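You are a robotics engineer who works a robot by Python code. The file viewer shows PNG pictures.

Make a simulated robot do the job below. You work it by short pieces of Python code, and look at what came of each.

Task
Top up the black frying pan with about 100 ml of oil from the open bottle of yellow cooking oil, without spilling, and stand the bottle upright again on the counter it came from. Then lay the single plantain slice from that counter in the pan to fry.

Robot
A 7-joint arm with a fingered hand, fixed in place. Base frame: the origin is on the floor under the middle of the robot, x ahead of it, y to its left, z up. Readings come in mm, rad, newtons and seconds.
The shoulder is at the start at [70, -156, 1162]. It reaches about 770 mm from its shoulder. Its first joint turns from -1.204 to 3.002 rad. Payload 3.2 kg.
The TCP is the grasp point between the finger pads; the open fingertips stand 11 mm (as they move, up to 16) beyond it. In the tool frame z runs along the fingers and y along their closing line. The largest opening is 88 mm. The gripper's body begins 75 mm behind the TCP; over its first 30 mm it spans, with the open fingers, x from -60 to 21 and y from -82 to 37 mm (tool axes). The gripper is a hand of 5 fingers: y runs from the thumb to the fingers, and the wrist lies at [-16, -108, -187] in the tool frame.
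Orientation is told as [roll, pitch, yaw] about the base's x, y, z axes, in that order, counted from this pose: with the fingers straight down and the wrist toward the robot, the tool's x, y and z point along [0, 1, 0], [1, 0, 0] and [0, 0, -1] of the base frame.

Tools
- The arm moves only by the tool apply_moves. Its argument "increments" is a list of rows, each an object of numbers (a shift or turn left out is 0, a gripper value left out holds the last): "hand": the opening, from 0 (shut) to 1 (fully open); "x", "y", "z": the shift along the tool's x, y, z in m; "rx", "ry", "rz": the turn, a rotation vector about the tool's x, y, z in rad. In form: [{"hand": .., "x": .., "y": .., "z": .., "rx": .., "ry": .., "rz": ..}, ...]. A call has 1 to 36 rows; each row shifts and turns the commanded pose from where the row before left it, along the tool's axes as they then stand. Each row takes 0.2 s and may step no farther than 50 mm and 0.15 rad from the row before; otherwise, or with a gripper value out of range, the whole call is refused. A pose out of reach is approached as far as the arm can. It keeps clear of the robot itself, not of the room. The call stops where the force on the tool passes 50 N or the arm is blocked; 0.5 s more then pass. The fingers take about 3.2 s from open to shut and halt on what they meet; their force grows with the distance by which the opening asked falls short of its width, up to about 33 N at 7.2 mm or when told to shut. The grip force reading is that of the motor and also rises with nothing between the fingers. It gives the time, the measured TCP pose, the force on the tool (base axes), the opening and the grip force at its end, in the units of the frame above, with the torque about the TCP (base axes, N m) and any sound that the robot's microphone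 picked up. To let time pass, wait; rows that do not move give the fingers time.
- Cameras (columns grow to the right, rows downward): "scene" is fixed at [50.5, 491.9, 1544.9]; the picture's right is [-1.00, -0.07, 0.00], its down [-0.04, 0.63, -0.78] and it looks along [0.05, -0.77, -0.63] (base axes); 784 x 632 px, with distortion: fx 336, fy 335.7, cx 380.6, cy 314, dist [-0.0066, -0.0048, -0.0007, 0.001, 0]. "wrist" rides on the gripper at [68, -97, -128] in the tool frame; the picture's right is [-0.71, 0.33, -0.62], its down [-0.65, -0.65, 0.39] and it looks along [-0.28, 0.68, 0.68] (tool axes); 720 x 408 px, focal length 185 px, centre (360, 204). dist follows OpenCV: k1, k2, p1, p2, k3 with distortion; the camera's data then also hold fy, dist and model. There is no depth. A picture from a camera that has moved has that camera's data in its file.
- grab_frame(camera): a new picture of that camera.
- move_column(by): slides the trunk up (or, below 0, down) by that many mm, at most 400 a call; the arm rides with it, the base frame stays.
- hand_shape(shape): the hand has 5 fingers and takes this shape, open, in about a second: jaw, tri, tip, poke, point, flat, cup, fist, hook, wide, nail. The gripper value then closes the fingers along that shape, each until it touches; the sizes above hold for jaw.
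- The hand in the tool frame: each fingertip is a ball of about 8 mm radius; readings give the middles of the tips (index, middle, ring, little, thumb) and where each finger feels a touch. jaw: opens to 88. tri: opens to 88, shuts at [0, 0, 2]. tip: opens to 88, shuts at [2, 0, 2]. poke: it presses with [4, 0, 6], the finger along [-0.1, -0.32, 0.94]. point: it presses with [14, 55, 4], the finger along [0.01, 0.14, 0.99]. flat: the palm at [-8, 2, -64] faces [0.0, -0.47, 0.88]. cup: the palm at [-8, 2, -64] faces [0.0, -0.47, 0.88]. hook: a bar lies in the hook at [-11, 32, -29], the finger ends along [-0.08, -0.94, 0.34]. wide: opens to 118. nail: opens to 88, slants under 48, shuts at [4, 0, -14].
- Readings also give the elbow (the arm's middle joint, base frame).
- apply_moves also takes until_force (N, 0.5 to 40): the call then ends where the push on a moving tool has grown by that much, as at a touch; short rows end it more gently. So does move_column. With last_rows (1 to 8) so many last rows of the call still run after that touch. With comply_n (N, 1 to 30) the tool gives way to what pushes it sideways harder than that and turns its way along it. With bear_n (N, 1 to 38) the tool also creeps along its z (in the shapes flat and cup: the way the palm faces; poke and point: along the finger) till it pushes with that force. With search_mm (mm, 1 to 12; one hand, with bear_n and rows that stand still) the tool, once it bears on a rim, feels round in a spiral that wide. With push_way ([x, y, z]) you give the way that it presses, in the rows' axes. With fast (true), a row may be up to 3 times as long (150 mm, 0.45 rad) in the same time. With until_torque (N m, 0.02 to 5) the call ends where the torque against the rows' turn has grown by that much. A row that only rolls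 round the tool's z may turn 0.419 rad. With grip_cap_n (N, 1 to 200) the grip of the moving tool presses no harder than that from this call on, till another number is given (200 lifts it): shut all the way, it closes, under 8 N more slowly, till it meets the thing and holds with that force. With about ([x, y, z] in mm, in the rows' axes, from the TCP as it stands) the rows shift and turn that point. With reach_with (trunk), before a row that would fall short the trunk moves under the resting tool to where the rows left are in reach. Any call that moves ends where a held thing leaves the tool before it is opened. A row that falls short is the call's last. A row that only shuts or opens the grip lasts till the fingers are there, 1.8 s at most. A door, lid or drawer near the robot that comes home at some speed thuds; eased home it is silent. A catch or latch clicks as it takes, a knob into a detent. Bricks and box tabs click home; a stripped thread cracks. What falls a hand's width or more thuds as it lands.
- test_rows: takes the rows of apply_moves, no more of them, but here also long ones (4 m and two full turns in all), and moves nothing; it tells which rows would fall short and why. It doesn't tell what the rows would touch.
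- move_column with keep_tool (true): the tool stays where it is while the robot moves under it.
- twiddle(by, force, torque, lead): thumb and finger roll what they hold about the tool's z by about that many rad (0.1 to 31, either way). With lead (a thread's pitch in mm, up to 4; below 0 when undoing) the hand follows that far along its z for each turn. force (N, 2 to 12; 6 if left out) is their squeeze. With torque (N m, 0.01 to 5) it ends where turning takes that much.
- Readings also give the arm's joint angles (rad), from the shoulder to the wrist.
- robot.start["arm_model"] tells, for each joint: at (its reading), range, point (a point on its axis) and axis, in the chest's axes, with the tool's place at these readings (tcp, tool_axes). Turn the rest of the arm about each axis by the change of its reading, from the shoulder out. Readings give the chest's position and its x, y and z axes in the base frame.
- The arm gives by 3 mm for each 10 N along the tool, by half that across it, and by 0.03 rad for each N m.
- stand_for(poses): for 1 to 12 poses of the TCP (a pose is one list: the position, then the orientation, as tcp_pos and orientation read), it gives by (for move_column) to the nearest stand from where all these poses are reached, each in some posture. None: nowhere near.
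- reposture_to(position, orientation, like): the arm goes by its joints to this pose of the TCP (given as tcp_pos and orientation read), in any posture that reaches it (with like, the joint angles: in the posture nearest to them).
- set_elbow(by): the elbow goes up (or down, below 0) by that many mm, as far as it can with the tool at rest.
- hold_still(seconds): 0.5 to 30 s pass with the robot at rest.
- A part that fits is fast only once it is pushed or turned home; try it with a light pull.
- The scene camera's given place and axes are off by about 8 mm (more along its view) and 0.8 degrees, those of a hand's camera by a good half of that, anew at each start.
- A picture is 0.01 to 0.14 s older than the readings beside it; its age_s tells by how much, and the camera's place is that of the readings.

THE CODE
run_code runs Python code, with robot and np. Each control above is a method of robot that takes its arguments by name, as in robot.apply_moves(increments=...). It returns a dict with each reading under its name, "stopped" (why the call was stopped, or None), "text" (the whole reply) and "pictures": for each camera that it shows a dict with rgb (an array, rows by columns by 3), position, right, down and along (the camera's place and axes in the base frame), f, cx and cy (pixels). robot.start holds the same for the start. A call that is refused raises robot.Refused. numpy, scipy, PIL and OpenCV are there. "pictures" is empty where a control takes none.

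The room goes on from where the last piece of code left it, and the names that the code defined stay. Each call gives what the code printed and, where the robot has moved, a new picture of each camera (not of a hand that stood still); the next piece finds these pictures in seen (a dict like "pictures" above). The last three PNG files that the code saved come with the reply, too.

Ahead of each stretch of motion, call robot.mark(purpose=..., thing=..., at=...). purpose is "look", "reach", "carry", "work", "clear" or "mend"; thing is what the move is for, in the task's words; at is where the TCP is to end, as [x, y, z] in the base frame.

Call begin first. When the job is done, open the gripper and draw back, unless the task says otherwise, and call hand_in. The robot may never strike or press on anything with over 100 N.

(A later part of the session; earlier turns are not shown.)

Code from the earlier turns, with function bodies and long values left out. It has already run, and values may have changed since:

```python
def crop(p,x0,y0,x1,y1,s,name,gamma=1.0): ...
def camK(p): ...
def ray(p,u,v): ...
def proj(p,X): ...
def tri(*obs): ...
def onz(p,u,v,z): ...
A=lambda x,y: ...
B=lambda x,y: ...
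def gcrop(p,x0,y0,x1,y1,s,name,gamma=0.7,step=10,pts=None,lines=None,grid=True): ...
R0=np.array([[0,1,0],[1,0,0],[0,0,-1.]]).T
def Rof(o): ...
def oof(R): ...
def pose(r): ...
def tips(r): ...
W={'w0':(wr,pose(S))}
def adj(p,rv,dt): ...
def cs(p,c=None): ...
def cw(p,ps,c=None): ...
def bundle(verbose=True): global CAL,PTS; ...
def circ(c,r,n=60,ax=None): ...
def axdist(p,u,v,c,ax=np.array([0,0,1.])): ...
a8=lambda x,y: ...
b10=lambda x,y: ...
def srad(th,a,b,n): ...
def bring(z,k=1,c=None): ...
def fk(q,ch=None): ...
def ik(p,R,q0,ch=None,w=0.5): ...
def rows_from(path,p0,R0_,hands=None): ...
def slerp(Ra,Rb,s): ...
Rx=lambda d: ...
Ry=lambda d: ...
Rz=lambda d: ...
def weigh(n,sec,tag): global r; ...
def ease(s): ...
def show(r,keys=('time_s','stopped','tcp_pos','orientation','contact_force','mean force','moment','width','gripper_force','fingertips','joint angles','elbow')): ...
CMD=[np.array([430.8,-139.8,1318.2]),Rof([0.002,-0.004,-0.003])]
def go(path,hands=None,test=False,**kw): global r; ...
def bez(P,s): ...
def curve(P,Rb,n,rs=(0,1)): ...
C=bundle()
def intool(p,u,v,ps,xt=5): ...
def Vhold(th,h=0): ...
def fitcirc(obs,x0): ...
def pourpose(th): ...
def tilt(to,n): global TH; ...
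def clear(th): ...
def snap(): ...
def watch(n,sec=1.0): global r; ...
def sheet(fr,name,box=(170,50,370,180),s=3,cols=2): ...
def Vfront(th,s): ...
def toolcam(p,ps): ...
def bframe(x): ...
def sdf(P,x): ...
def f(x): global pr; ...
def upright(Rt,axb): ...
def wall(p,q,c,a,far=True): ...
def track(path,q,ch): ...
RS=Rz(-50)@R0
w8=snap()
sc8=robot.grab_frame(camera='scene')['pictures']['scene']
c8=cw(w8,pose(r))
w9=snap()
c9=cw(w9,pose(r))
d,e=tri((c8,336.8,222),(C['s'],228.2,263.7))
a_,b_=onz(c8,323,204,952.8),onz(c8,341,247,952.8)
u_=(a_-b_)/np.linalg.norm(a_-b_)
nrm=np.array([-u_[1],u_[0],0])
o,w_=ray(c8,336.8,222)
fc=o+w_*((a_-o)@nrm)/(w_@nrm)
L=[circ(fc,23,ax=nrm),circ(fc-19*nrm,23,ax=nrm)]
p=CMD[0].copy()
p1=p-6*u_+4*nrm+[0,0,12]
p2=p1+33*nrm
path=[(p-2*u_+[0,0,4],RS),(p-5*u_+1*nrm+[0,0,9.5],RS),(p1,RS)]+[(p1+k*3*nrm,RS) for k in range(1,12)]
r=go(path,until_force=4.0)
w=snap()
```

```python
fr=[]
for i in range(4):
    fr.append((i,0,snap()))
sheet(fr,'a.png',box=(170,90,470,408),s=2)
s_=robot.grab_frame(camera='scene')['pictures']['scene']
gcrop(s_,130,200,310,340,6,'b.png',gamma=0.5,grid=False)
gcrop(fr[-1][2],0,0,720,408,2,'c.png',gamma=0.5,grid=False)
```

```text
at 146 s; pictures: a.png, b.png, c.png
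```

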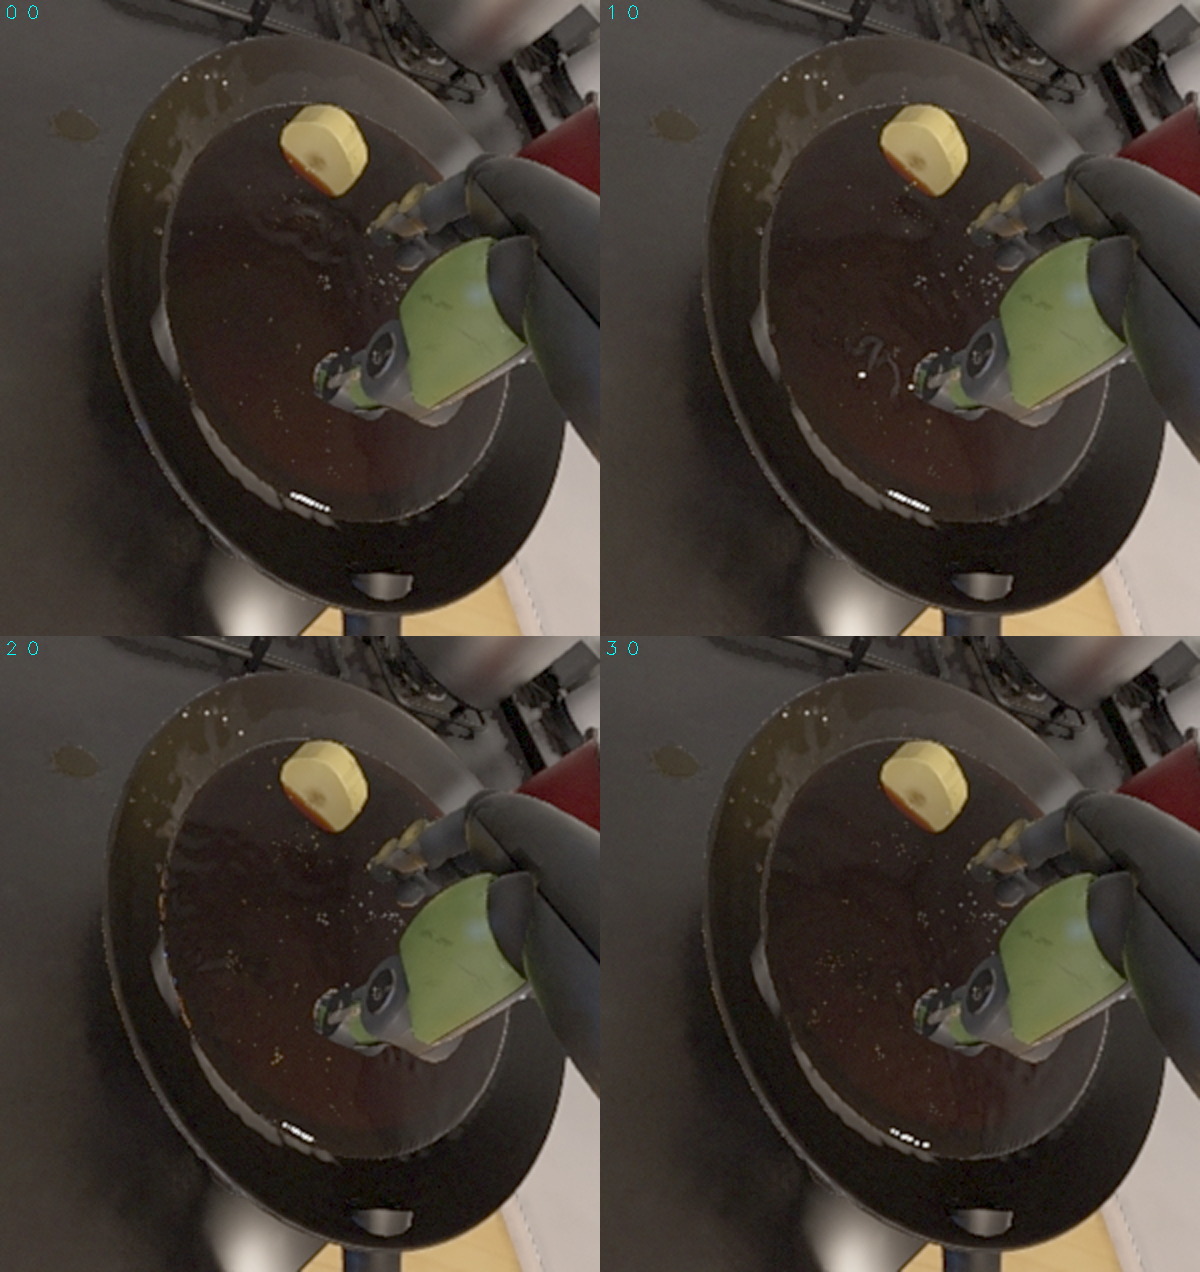

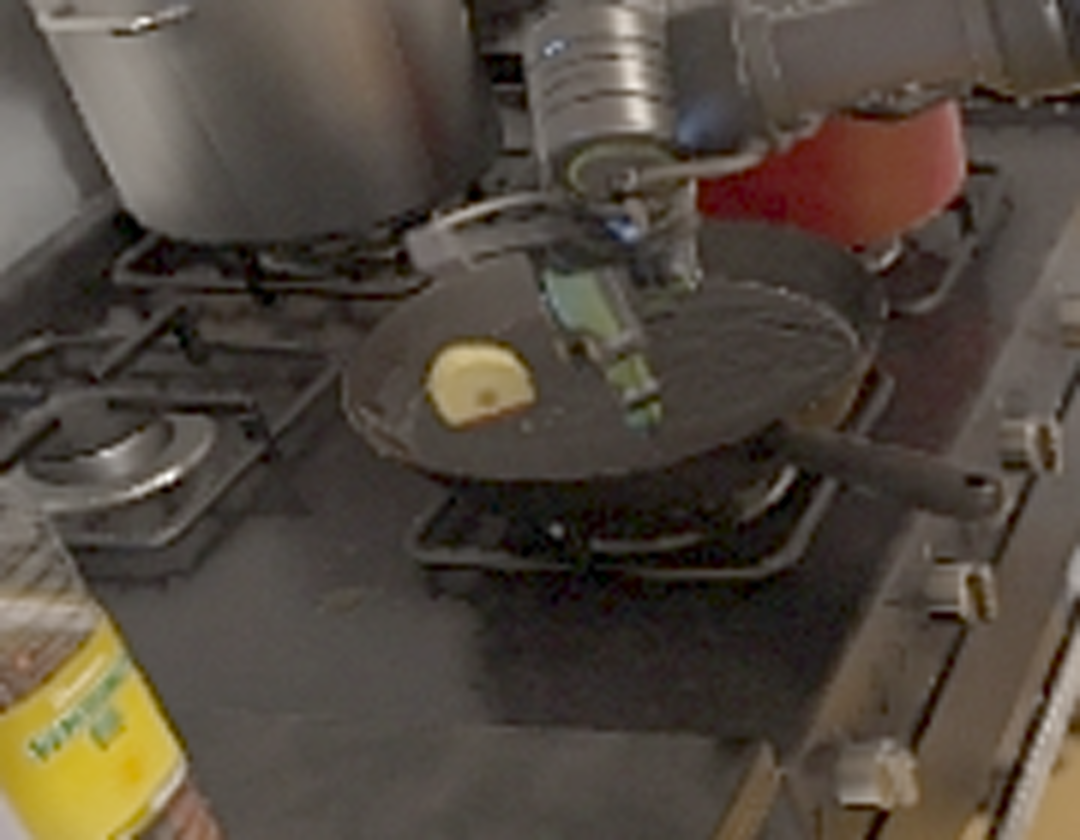

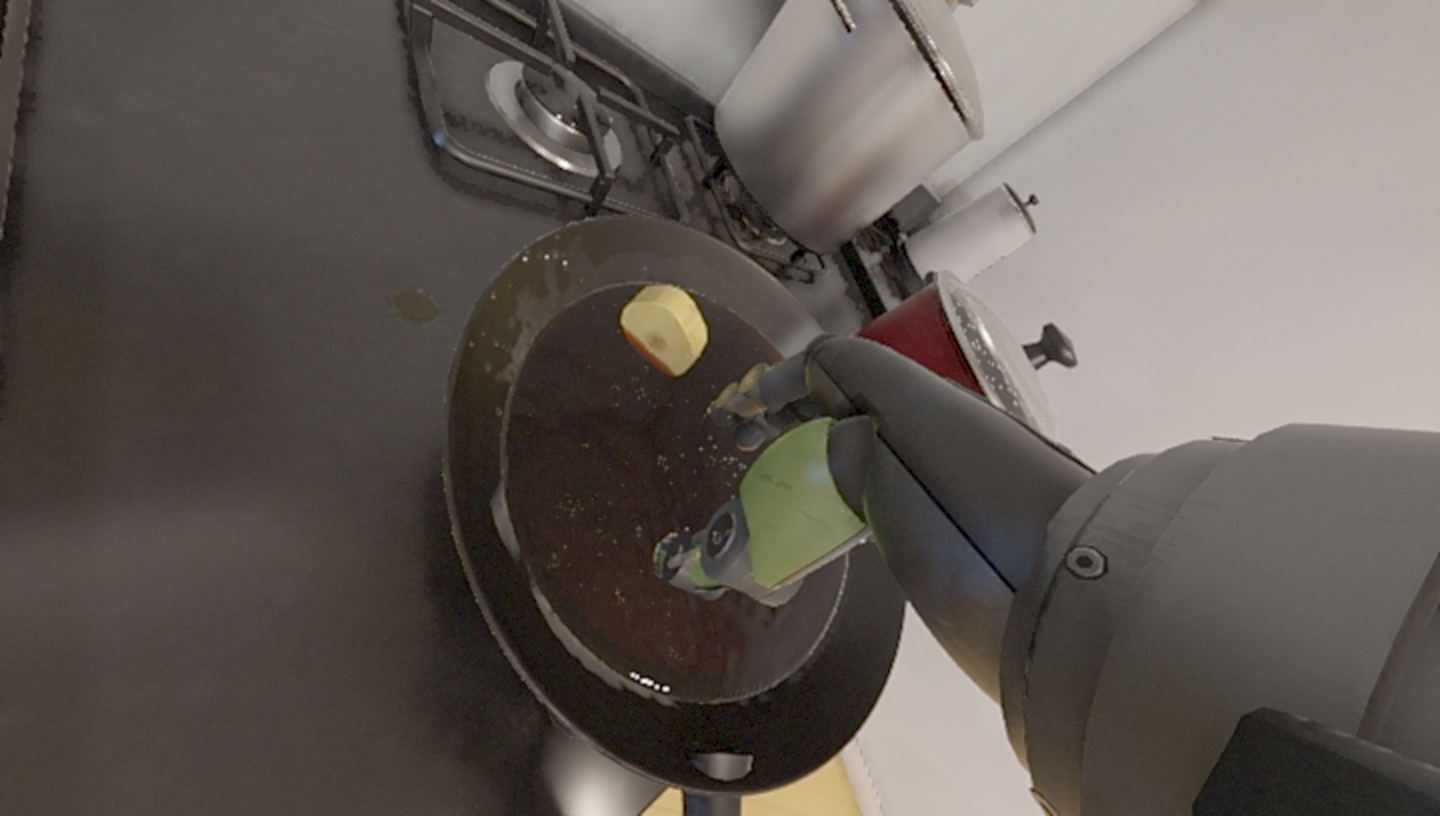

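```python
w10=snap();c10=cw(w10,pose(r));sc10=robot.grab_frame(camera='scene')['pictures']['scene'];r10=r
gcrop(c10,295,125,375,205,12,'a.png',gamma=0.6)
gcrop(sc10,190,245,230,285,22,'b.png',gamma=0.6,step=5)
```

```text
at 149 s; pictures: a.png, b.png
```

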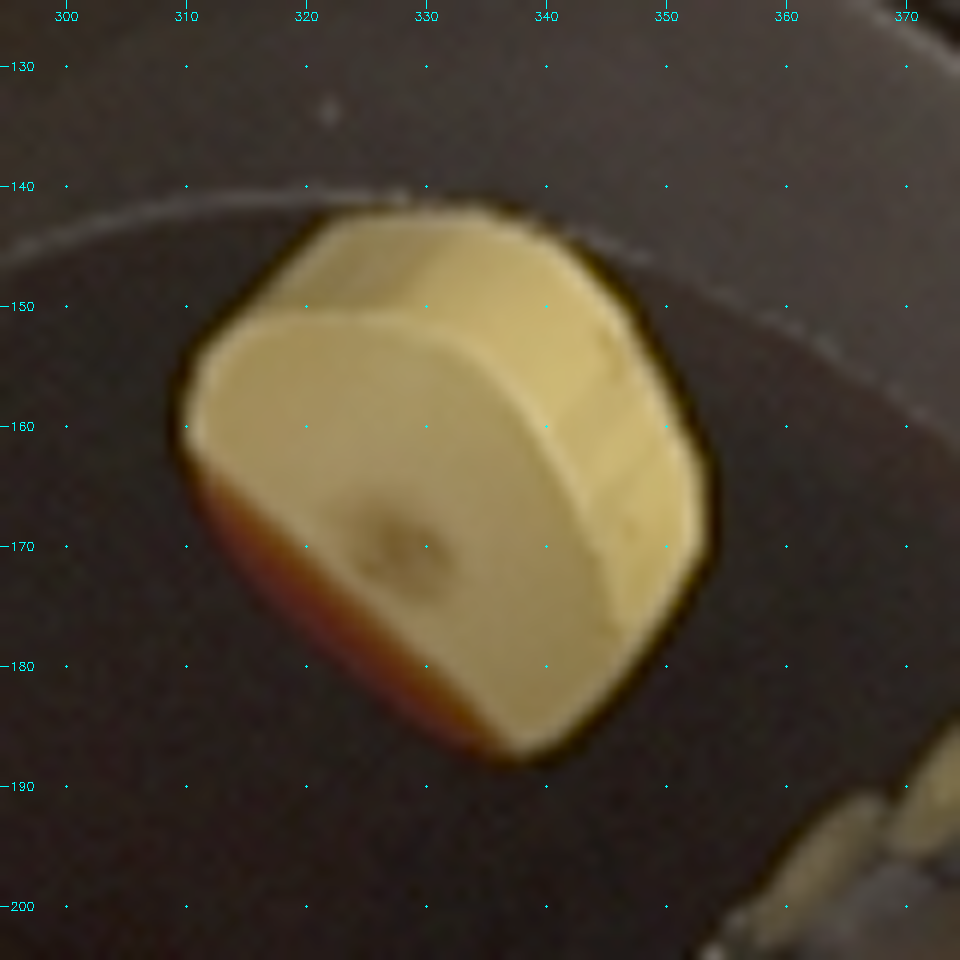

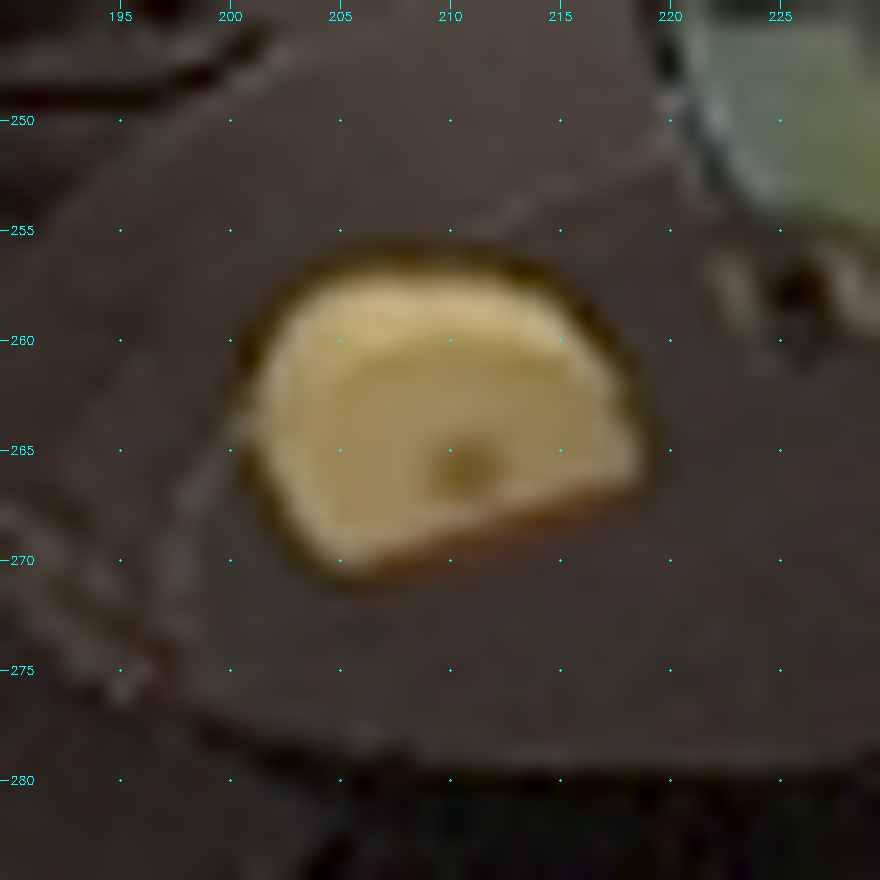

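```python
d,e=tri((c10,327.8,170.2),(C['s'],210.7,265.7));print('dot',d,e)
print(tri((c10,310.8,163),(C['s'],205,270.5)),tri((c10,337,187.5),(C['s'],218.6,266.5)))
a_,b_=onz(c10,310.8,163,952.8),onz(c10,337,187.5,952.8);print(a_,b_,np.linalg.norm(a_-b_))
u_=(a_-b_)/np.linalg.norm(a_-b_);nrm=np.array([-u_[1],u_[0],0]);print('normal',nrm,'yaw',np.degrees(np.arctan2(u_[1],u_[0])))
def onplane(p,q,P0,n):
    o,w_=ray(p,*q);return o+w_*((P0-o)@n)/(w_@n)
fc=onplane(c10,(327.8,170.2),a_,nrm);print('face centre',fc)
for q in[(309.3,160),(311,154.5),(316,151),(324,150.5),(333,153),(339,159.5),(344,169.5),(346.3,178),(343,184.5),(338,188)]:
    P=onplane(c10,q,a_,nrm);print(round((P-fc)@u_,1),round(P[2],1),end=' | ')
print()
for q in[(322,142.5),(334,141.7),(341,144.5),(347,151),(352,161),(353.5,168),(351,174)]:
    P=onplane(c10,q,a_-19*nrm,nrm);print(round((P-fc)@u_,1),round(P[2],1),end=' | ')
print()
ch=np.array(r['chest position']);qn=np.array(r['joint angles'])
def Rt(yaw,a): return Rz(yaw)@R0@Ry(-a)   # a>0: tool +x down
print(Rt(30,40))
pc=fc-8*nrm
def tr(pa,Ra,pb,Rb,q,n=8):
    em=0
    for s_ in np.linspace(0,1,n+1)[1:]:
        q,e=ik(pa+(pb-pa)*s_,slerp(Ra,Rb,s_),q,ch);em=max(em,e)
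    return q,em
for yaw in(15,25,35):
  for a in(30,40):
    q,em=tr(*CMD,pc,Rt(yaw,a),qn);P=fk(q,ch)[2];print(yaw,a,q.round(2),round(em,1),P[3].round(),P[5].round(),'cam',(pc+Rt(yaw,a)@[68,-97,-128]).round())
for yaw in(-130,-145):
  for a in(-20,-35):
    q,em=tr(*CMD,pc,Rt(yaw,a),qn);P=fk(q,ch)[2];print(yaw,a,q.round(2),round(em,1),P[3].round(),P[5].round())
```

```text
dot [ 659.62  -383.995  965.842] [0.7, 0.7]
(array([ 676.578, -374.17 ,  953.26 ]), [0.5, 0.5]) (array([ 644.687, -399.579,  953.59 ]), [1.1, 1.1])
[ 676.332 -374.624  952.8  ] [ 645.827 -399.415  952.8  ] 39.30857548537391
normal [-0.631  0.776  0.   ] yaw 39.099348846663126
face centre [ 662.158 -386.143  962.805]
21.4 954.6 | 23.6 962.5 | 21.8 971.1 | 16.2 979.2 | 8.2 985.1 | -0.4 984.6 | -11.1 979.8 | -19.5 973.5 | -22.7 963.0 | -22.2 953.3 | 
24.6 969.0 | 15.6 981.4 | 8.4 985.5 | -0.7 985.2 | -12.2 980.6 | -19.1 975.1 | -22.6 966.1 | 
[[-0.383  0.866  0.321]
 [ 0.663  0.5   -0.557]
 [-0.643  0.    -0.766]]
15 30 [ 2.08  0.74  0.46  1.14  1.57  0.42 -2.99] 16.2 [ 249. -315. 1236.] [ 532. -332. 1125.] cam [ 542. -299. 1040.]
15 40 [ 1.86  0.88  0.92  1.15  1.08  0.63 -2.96] 0.0 [ 243. -334. 1197.] [ 535. -316. 1116.] cam [ 539. -288. 1017.]
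25 30 [ 2.19  0.71  0.25  1.25  1.57  0.2  -2.99] 36.8 [ 243. -313. 1254.] [ 511. -339. 1113.] cam [ 527. -322. 1040.]
25 40 [ 2.17  0.61  0.17  1.19  1.57  0.16 -2.99] 4.2 [ 256. -295. 1256.] [ 521. -338. 1114.] cam [ 523. -312. 1017.]
35 30 [ 2.03  0.33 -0.37  0.92  1.06 -0.55 -1.95] 37.4 [ 289. -246. 1243.] [ 533. -389. 1133.] cam [ 517. -347. 1040.]
35 40 [ 2.14  0.37 -0.23  1.13  1.27 -0.28 -2.42] 6.2 [ 277. -253. 1264.] [ 517. -366. 1116.] cam [ 511. -338. 1017.]
-130 -20 [ 1.58  0.26  0.94  0.21  1.48  1.51 -0.82] 50.3 [ 316. -199. 1150.] [ 615. -250. 1134.]
-130 -35 [ 1.53  0.23  1.03  0.21  1.24  1.42 -0.6 ] 23.5 [ 316. -190. 1138.] [ 616. -231. 1108.]
-145 -20 [ 1.58  0.26  0.99  0.21  1.47  1.63 -0.62] 78.4 [ 316. -199. 1151.] [ 615. -250. 1137.]
-145 -35 [ 1.55  0.21  0.87  0.21  1.43  1.55 -0.43] 57.0 [ 317. -188. 1140.] [ 617. -225. 1111.]
at 149 s; pictures: none, as the robot has not moved
```

```python
sm=fc-9.5*nrm;print('slice middle',sm)
for q in[(296,146),(300,144.3),(310,141.5),(320,141),(345,145),(360,151.5),(370,158)]:
    P=onz(c10,*q,952.8);print(((P-sm)@u_).round(1),((P-sm)@nrm).round(1),np.linalg.norm(P[:2]-[595.2,-423.5]).round(1))
def ypath(P,ya,yb,n,p0=None,ay=(0,1),aa=(0,1)):
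    p0=CMD[0] if p0 is None else p0;out=[]
    for s in np.linspace(0,1,n+1)[1:]:
        e1=ease(np.clip((s-ay[0])/(ay[1]-ay[0]),0,1));e2=ease(np.clip((s-aa[0])/(aa[1]-aa[0]),0,1))
        out.append((bez([p0]+list(P),ease(s)),Rt(ya[0]+(yb[0]-ya[0])*e1,ya[1]+(yb[1]-ya[1])*e2)))
    return out
pc=fc-7*nrm
for yaw,a in((39,42),(33,42),(28,42)):
    pa=ypath([CMD[0]+[0,0,70],pc+[0,0,45]],(-50,0),(yaw,a),14,aa=(0,.7))
    pb=[(pc,Rt(yaw,a))]
    pd=ypath([pc+[-10,-5,50],[600,-410,990]],(yaw,a),(-70,-28),16,p0=pc,ay=(0.1,.9),aa=(.3,1))
    pe_=[(np.array([600,-410,952.]),Rt(-70,-28))]
    print(yaw,a);go(pa+pb+pd+pe_,test=True)
    q=qn
    for i,(p,R) in enumerate(pa+pb+pd+pe_):
        q,e=ik(p,R,q,ch,w=2)
        if yaw==39 and i%2==0: print(i,q.round(2),round(e,1),(p+R@[68,-97,-128]).round())
```

```text
slice middle [ 668.15  -393.515  962.805]
41.3 6.1 118.0
40.3 -0.1 118.0
36.2 -14.9 117.9
29.6 -28.3 116.9
4.9 -60.0 115.4
-16.8 -75.7 114.6
-34.8 -83.3 113.6
39 42
every row is in reach
fingertips at the last pose, as now bent (base frame): [[621.0, -441.0, 954.0], [605.0, -447.0, 942.0], [553.0, -421.0, 979.0], [538.0, -424.0, 979.0], [587.0, -372.0, 948.0]]
0 [ 1.96  1.07  1.05  1.4   1.16  1.21 -1.87] 0.0 [ 571. -264. 1108.]
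2 [ 1.98  1.03  1.04  1.37  1.17  1.23 -2.09] 0.0 [ 564. -254. 1110.]
4 [ 2.02  1.    1.02  1.37  1.13  1.22 -2.38] 0.0 [ 545. -244. 1105.]
6 [ 2.05  1.02  0.98  1.43  1.03  1.1  -2.66] 0.0 [ 519. -250. 1090.]
8 [ 2.06  1.08  0.95  1.46  0.98  0.86 -2.94] 0.0 [ 499. -278. 1074.]
10 [ 2.42  0.58  0.    1.39  1.56  0.12 -2.99] 8.0 [ 497. -316. 1066.]
12 [ 2.26  0.31 -0.33  1.19  1.27 -0.36 -2.41] 0.0 [ 504. -343. 1059.]
14 [ 2.15  0.41 -0.21  1.15  1.35 -0.31 -2.6 ] 0.0 [ 505. -347. 1012.]
16 [ 2.17  0.41 -0.22  1.16  1.34 -0.31 -2.59] 0.0 [ 505. -346. 1017.]
18 [ 2.21  0.35 -0.22  1.23  1.41 -0.14 -2.52] 0.0 [ 512. -321. 1026.]
20 [ 2.23  0.36 -0.05  1.21  1.76  0.29 -2.72] 0.1 [ 538. -279. 1042.]
22 [ 2.15  0.38  0.08  1.    2.02  0.65 -2.65] 0.0 [ 584. -257. 1075.]
24 [ 2.15  0.42  0.1   0.94  2.18  0.8  -2.33] 0.0 [ 616. -270. 1110.]
26 [ 2.31  0.43 -0.05  1.17  2.21  0.65 -1.84] 0.0 [ 612. -297. 1131.]
28 [ 2.4   0.32 -0.26  1.42  2.22  0.34 -1.43] 0.0 [ 585. -313. 1136.]
30 [ 2.41  0.25 -0.36  1.52  2.24  0.15 -1.31] 0.0 [ 567. -319. 1135.]
33 42
would fall short: row 12, 13, 14, 15, 16, 17, 18 (row 12: joint 7 at its end (1 is at the shoulder); short by 9.0 mm and 0.087 rad; another posture of the arm reaches the last pose; with reach_with the robot looks for a place from which the rows are in reach)
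fingertips at the last pose, as now bent (base frame): [[621.0, -440.0, 953.0], [606.0, -447.0, 942.0], [554.0, -421.0, 979.0], [538.0, -424.0, 979.0], [587.0, -372.0, 948.0]]
28 42
would fall short: row 13, 14 (row 13: joint 7 at its end (1 is at the shoulder); short by 7.0 mm and 0.052 rad; another posture of the arm reaches the last pose; with reach_with the robot looks for a place from which the rows are in reach)
fingertips at the last pose, as now bent (base frame): [[621.0, -441.0, 954.0], [606.0, -447.0, 942.0], [554.0, -421.0, 979.0], [538.0, -424.0, 979.0], [587.0, -372.0, 948.0]]
at 155 s; pictures: scene, wrist
```

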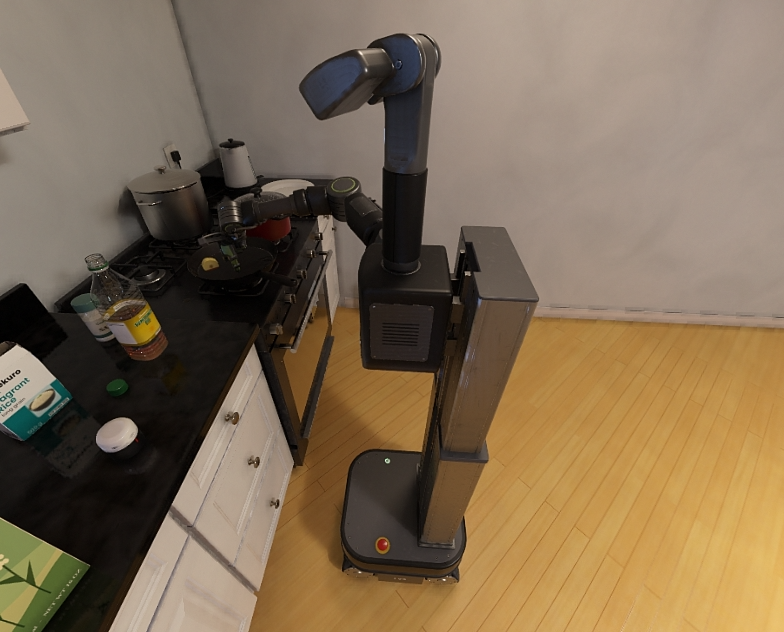

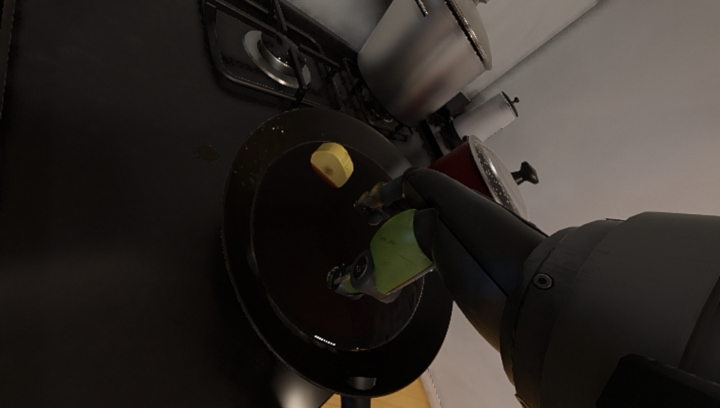

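```python
YG=(40,42)
for P1 in([0,0,80],[-15,0,80],[20,0,80]):
    pa=ypath([CMD[0]+P1,pc+[0,0,52]],(-50,0),YG,28,ay=(0.05,1),aa=(0,.7))
    t=robot.test_rows(increments=rows_from(pa+[(pc,Rt(*YG))],*CMD))['text'];print(P1,t)
    if t.startswith('every'): break
assert t.startswith('every')
robot.mark(purpose='mend',thing='plantain slice',at=pc.round().tolist())
r=go(pa);show(r)
assert not r['stopped']
r=robot.hand_shape(shape='tip');show(r)
```

```text
[0, 0, 80] would fall short: row 22, 23, 24, 25, 26, 27 (row 22: joint 7 at its end (1 is at the shoulder); short by 7.0 mm and 0.07 rad; another posture of the arm reaches the last pose; with reach_with the robot looks for a place from which the rows are in reach)
fingertips at the last pose, as now bent (base frame): [[690.0, -362.0, 954.0], [701.0, -374.0, 966.0], [656.0, -385.0, 1015.0], [657.0, -391.0, 1030.0], [637.0, -417.0, 960.0]]
[-15, 0, 80] every row is in reach
fingertips at the last pose, as now bent (base frame): [[690.0, -362.0, 954.0], [701.0, -374.0, 965.0], [656.0, -385.0, 1015.0], [657.0, -391.0, 1030.0], [637.0, -417.0, 959.0]]
time_s: 163.7
tcp_pos: [637.4, -389.5, 1023.8]
orientation: [-0.729, 0.0, 0.433]
contact_force: [0.0, 0.2, 0.2]
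moment: [0.0, 0.02, -0.03]
width: 61.0
gripper_force: 0.1
shape: tri
fingertips: [[10.3, 37.2, 2.1], [-10.0, 38.5, 3.4], [-28.6, -3.9, -46.8], [-41.4, -7.7, -53.9], [0.8, -38.6, 3.3]]
joint angles: [2.47, 0.62, 0.051, 1.415, 1.585, 0.234, -3.026]
elbow: [216.1, -297.4, 1305.3]
out of reach, approached as far as the arm can: row 22 (row 22: joint 7 at its end (1 is at the shoulder); short by 7.0 mm and 0.07 rad)
joints allow a turn about the tool's z of: [0.0, 0.0]
trunk travel left (down, up): [-788.0, 52.0]
chest position: [1.4, -2.9, 1162.3]
chest axes: [[1.0, -0.0002, -0.001], [0.0002, 1.0, 0.0015], [0.001, -0.0015, 1.0]]
time_s: 164.6
tcp_pos: [637.2, -389.5, 1023.4]
orientation: [-0.729, 0.001, 0.433]
contact_force: [0.5, -0.8, 1.0]
moment: [0.02, 0.03, 0.01]
width: 88.0
gripper_force: 0.0
shape: tip
fingertips: [[1.2, 49.1, -2.0], [-9.7, -0.5, -36.4], [-28.6, -3.9, -46.8], [-41.4, -7.7, -53.9], [0.3, -52.1, 2.6]]
joint angles: [2.468, 0.62, 0.052, 1.415, 1.585, 0.234, -3.026]
elbow: [218.2, -296.4, 1303.2]
trunk travel left (down, up): [-788.0, 52.0]
chest position: [1.2, -3.1, 1162.3]
chest axes: [[1.0, 0.0, -0.0009], [0.0, 1.0, 0.0016], [0.0009, -0.0016, 1.0]]
at 165 s; pictures: scene, wrist
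```

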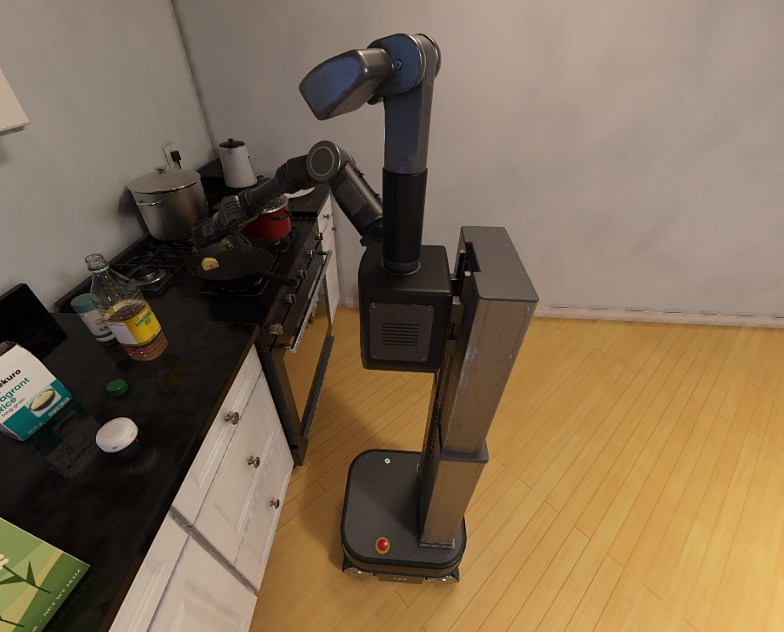

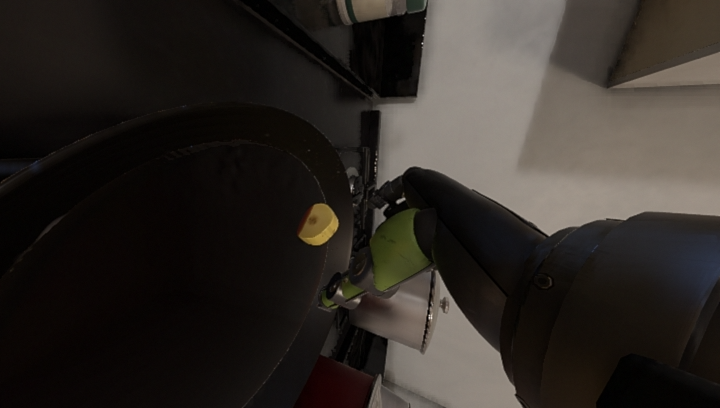

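```python
r11=r;c11=cw(seen['wrist'],pose(r))
print(robot.test_rows(increments=[{'x':0.0}])['text']);print(tips(r).round())
CMD[:]=pose(r)
qn=np.array(r['joint angles']);ch=np.array(r['chest position'])
ppre=pc+[0,0,45]
for Y in((39,42),(40,44)):
  q,e=ik(ppre,Rt(*Y),np.array([2.26,0.31,-0.33,1.19,1.27,-0.36,-2.41]),ch);print(q,e)
  for s_ in np.linspace(0,1,6):
    t,R,P,_=fk(qn+(q-qn)*s_,ch);print(t.round(),(t+R@[68,-97,-128]).round(),P[3].round())
  go(ypath([ppre],(24.8,41.8),Y,8)+[(pc,Rt(*Y))],test=True)
L=[circ(fc,23,ax=nrm),circ(fc-19*nrm,23,ax=nrm)]
gcrop(c11,280,170,420,320,7,'a.png',gamma=0.5,lines=[proj(c11,l) for l in L],pts=proj(c11,tips(r)))
gcrop(seen['scene'],180,190,300,300,9,'b.png',gamma=0.5,pts=proj(C['s'],list(tips(r))+[c11['position']]))
```

```text
every row is in reach
fingertips at the last pose, as now bent (base frame): [[681.0, -365.0, 1025.0], [629.0, -370.0, 1060.0], [629.0, -380.0, 1078.0], [628.0, -386.0, 1092.0], [590.0, -411.0, 1022.0]]
[[ 681. -367. 1024.]
 [ 630. -374. 1057.]
 [ 630. -382. 1077.]
 [ 628. -388. 1091.]
 [ 591. -413. 1021.]]
[ 2.25   0.323 -0.327  1.179  1.264 -0.38  -2.423] 5.099738791888475e-05
[ 638. -389. 1026.] [ 493. -306. 1075.] [ 219. -300. 1304.]
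[ 648. -399. 1023.] [ 500. -319. 1065.] [ 230. -290. 1303.]
[ 657. -404. 1020.] [ 504. -329. 1059.] [ 240. -279. 1301.]
[ 663. -404. 1018.] [ 506. -338. 1056.] [ 250. -268. 1297.]
[ 667. -399. 1013.] [ 507. -344. 1055.] [ 260. -256. 1293.]
[ 667. -392. 1008.] [ 505. -347. 1057.] [ 269. -245. 1288.]
would fall short: row 3, 4, 5, 6, 7 (row 3: joint 7 at its end (1 is at the shoulder); short by 5.0 mm and 0.035 rad; another posture of the arm reaches the last pose; with reach_with the robot looks for a place from which the rows are in reach)
fingertips at the last pose, as now bent (base frame): [[704.0, -357.0, 964.0], [654.0, -375.0, 1000.0], [656.0, -384.0, 1017.0], [657.0, -390.0, 1032.0], [627.0, -424.0, 961.0]]
[ 2.272  0.365 -0.276  1.208  1.292 -0.336 -2.543] 0.0008400138338130423
[ 638. -389. 1026.] [ 493. -306. 1075.] [ 219. -300. 1304.]
[ 648. -397. 1023.] [ 499. -318. 1066.] [ 229. -291. 1303.]
[ 656. -401. 1021.] [ 502. -328. 1059.] [ 238. -282. 1301.]
[ 662. -401. 1018.] [ 504. -337. 1055.] [ 247. -273. 1298.]
[ 666. -398. 1013.] [ 505. -344. 1053.] [ 255. -263. 1294.]
[ 667. -392. 1008.] [ 504. -348. 1053.] [ 263. -253. 1290.]
would fall short: row 2, 3, 4, 5, 6, 7 (row 2: joint 7 at its end (1 is at the shoulder); short by 4.0 mm and 0.035 rad; another posture of the arm reaches the last pose; with reach_with the robot looks for a place from which the rows are in reach)
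fingertips at the last pose, as now bent (base frame): [[703.0, -356.0, 964.0], [653.0, -374.0, 999.0], [655.0, -383.0, 1017.0], [656.0, -389.0, 1031.0], [628.0, -425.0, 961.0]]
at 169 s; pictures: scene, wrist, a.png, b.png
```

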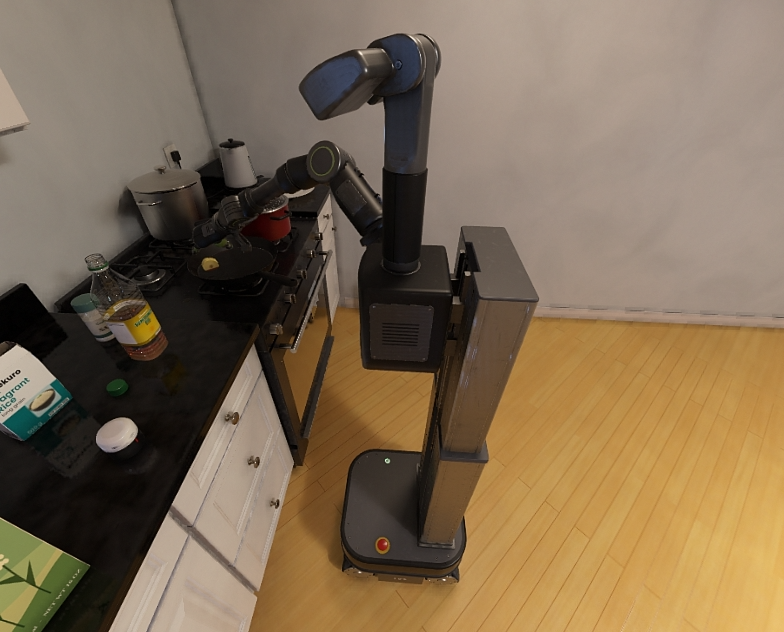

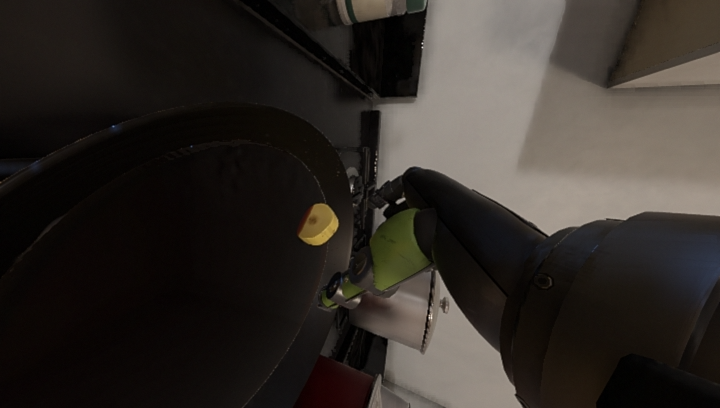

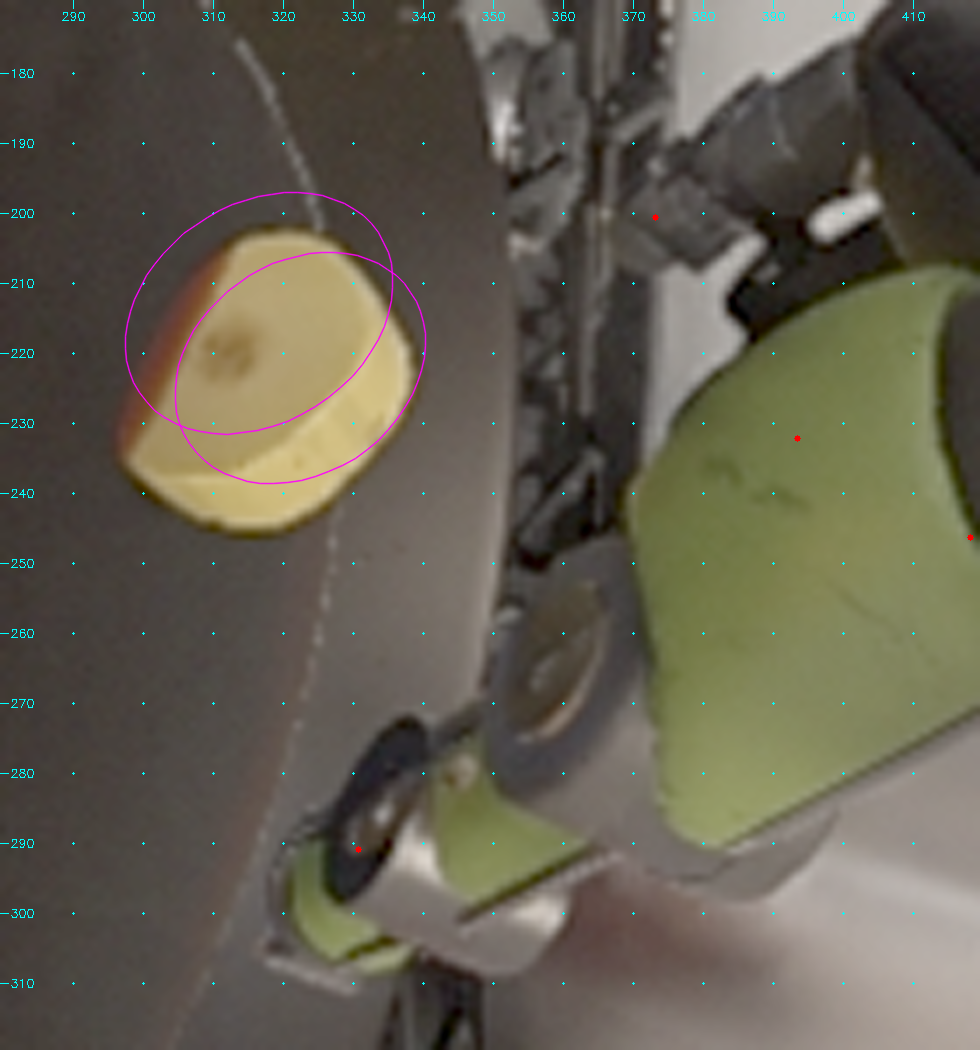

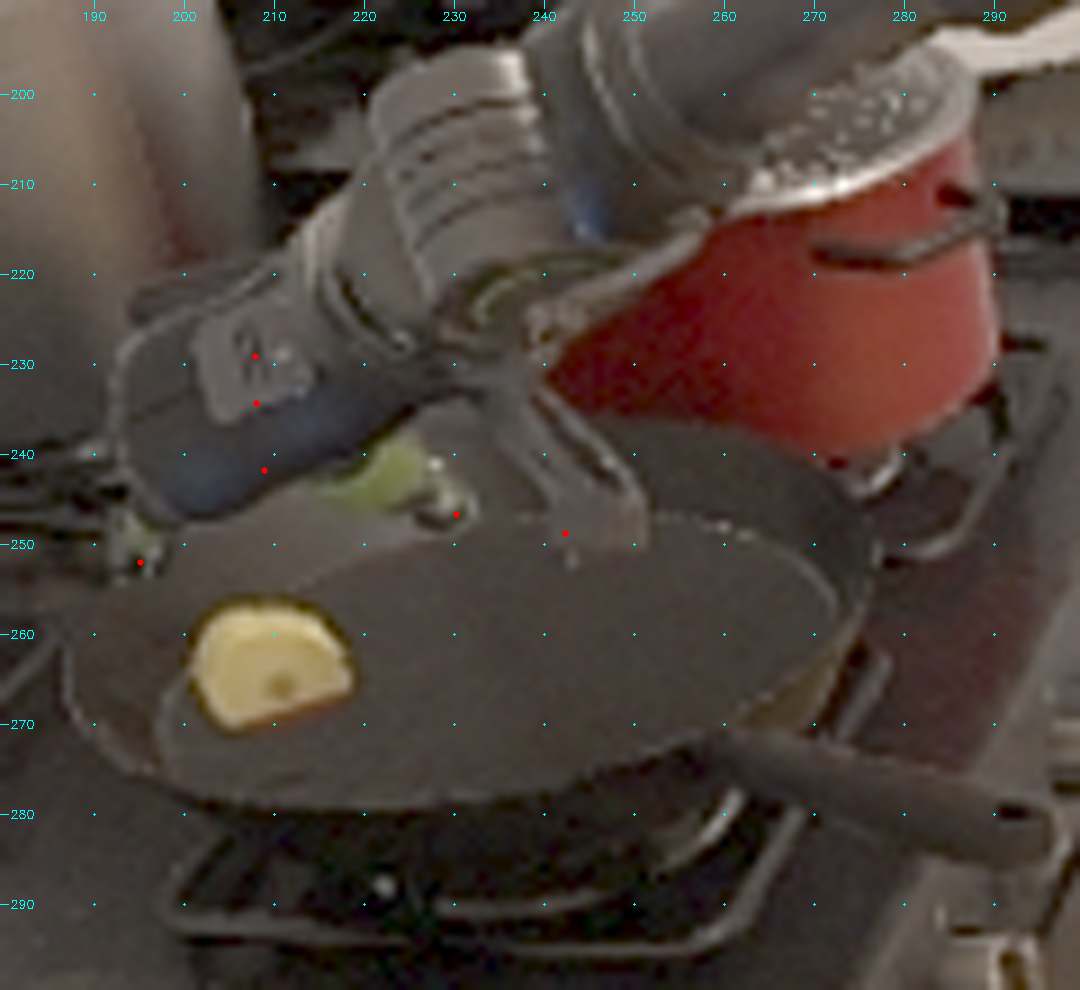

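```python
W['w10']=(w10,pose(r10));W['w11']=(seen['wrist'],pose(r11));sc11=seen['scene']
print(tri((c10,327.8,170.2),(c11,312.5,219.7)),tri((C['s'],210.7,265.7),(c11,312.5,219.7)))
ppre=pc+[0,-4,47]
q,e=ik(ppre,Rt(39,42),np.array([2.26,0.31,-0.33,1.19,1.27,-0.36,-2.41]),ch)
r=robot.reposture_to(position=ppre.tolist(),orientation=oof(Rt(39,42)).tolist(),like=q.tolist());show(r)
CMD[:]=[ppre,Rt(39,42)];print(ppre,oof(Rt(39,42)))
```

```text
(array([ 670.901, -398.807,  949.831]), [1.6, 1.6]) (array([ 668.049, -398.336,  955.049]), [1.7, 1.7])
time_s: 173.6
tcp_pos: [666.3, -395.3, 1010.0]
orientation: [-0.729, 0.0, 0.681]
contact_force: [-0.6, 0.5, -0.1]
moment: [0.02, 0.0, 0.0]
width: 88.0
gripper_force: 0.0
shape: tip
fingertips: [[1.3, 50.7, -2.0], [-9.6, 0.1, -40.0], [-28.6, -3.9, -46.8], [-41.4, -7.7, -53.9], [0.3, -52.1, 2.6]]
joint angles: [2.262, 0.349, -0.307, 1.166, 1.18, -0.375, -2.37]
elbow: [266.2, -249.1, 1289.3]
trunk travel left (down, up): [-788.0, 52.0]
chest position: [1.1, -1.5, 1161.0]
chest axes: [[1.0, 0.0, -0.001], [0.0, 1.0, 0.0017], [0.001, -0.0017, 1.0]]
[ 666.573 -395.575 1009.805] [-0.733  0.     0.681]
at 174 s; pictures: scene, wrist
```

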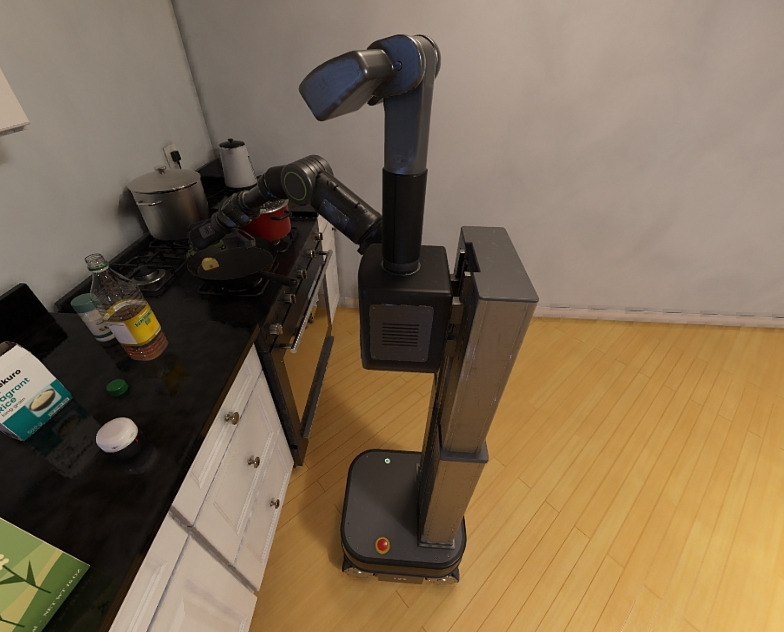

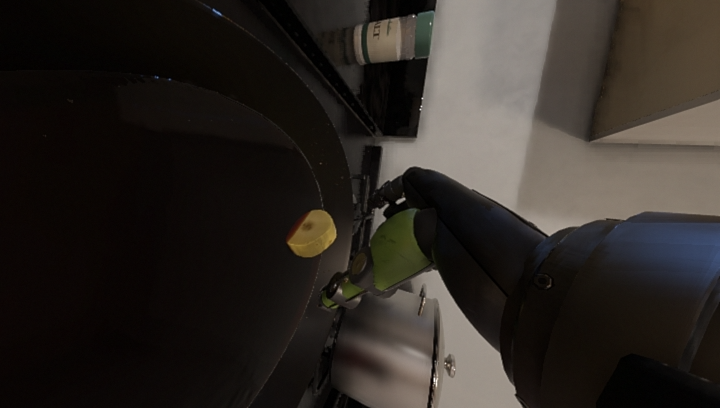

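```python
r12=r;W['w12']=(seen['wrist'],pose(r));c12=cw(*W['w12']);sc12=seen['scene']
PL=[circ([595.2,-424,981.7],139.6,120),circ([595.2,-423,952.8],117.5,120)]
def vis(c,P):
    ok=((P-c['position'])@c['along'])>30;return proj(c,P[ok])
gcrop(c12,270,180,400,320,8,'a.png',gamma=0.5,pts=proj(c12,tips(r)))
gcrop(c12,0,0,480,408,3,'b.png',gamma=0.42,step=20,pts=np.vstack([vis(c12,l) for l in PL]))
gcrop(c11,0,60,480,408,3,'c.png',gamma=0.42,step=20,pts=np.vstack([vis(c11,l) for l in PL]))
```

```text
at 174 s; pictures: a.png, b.png, c.png
```

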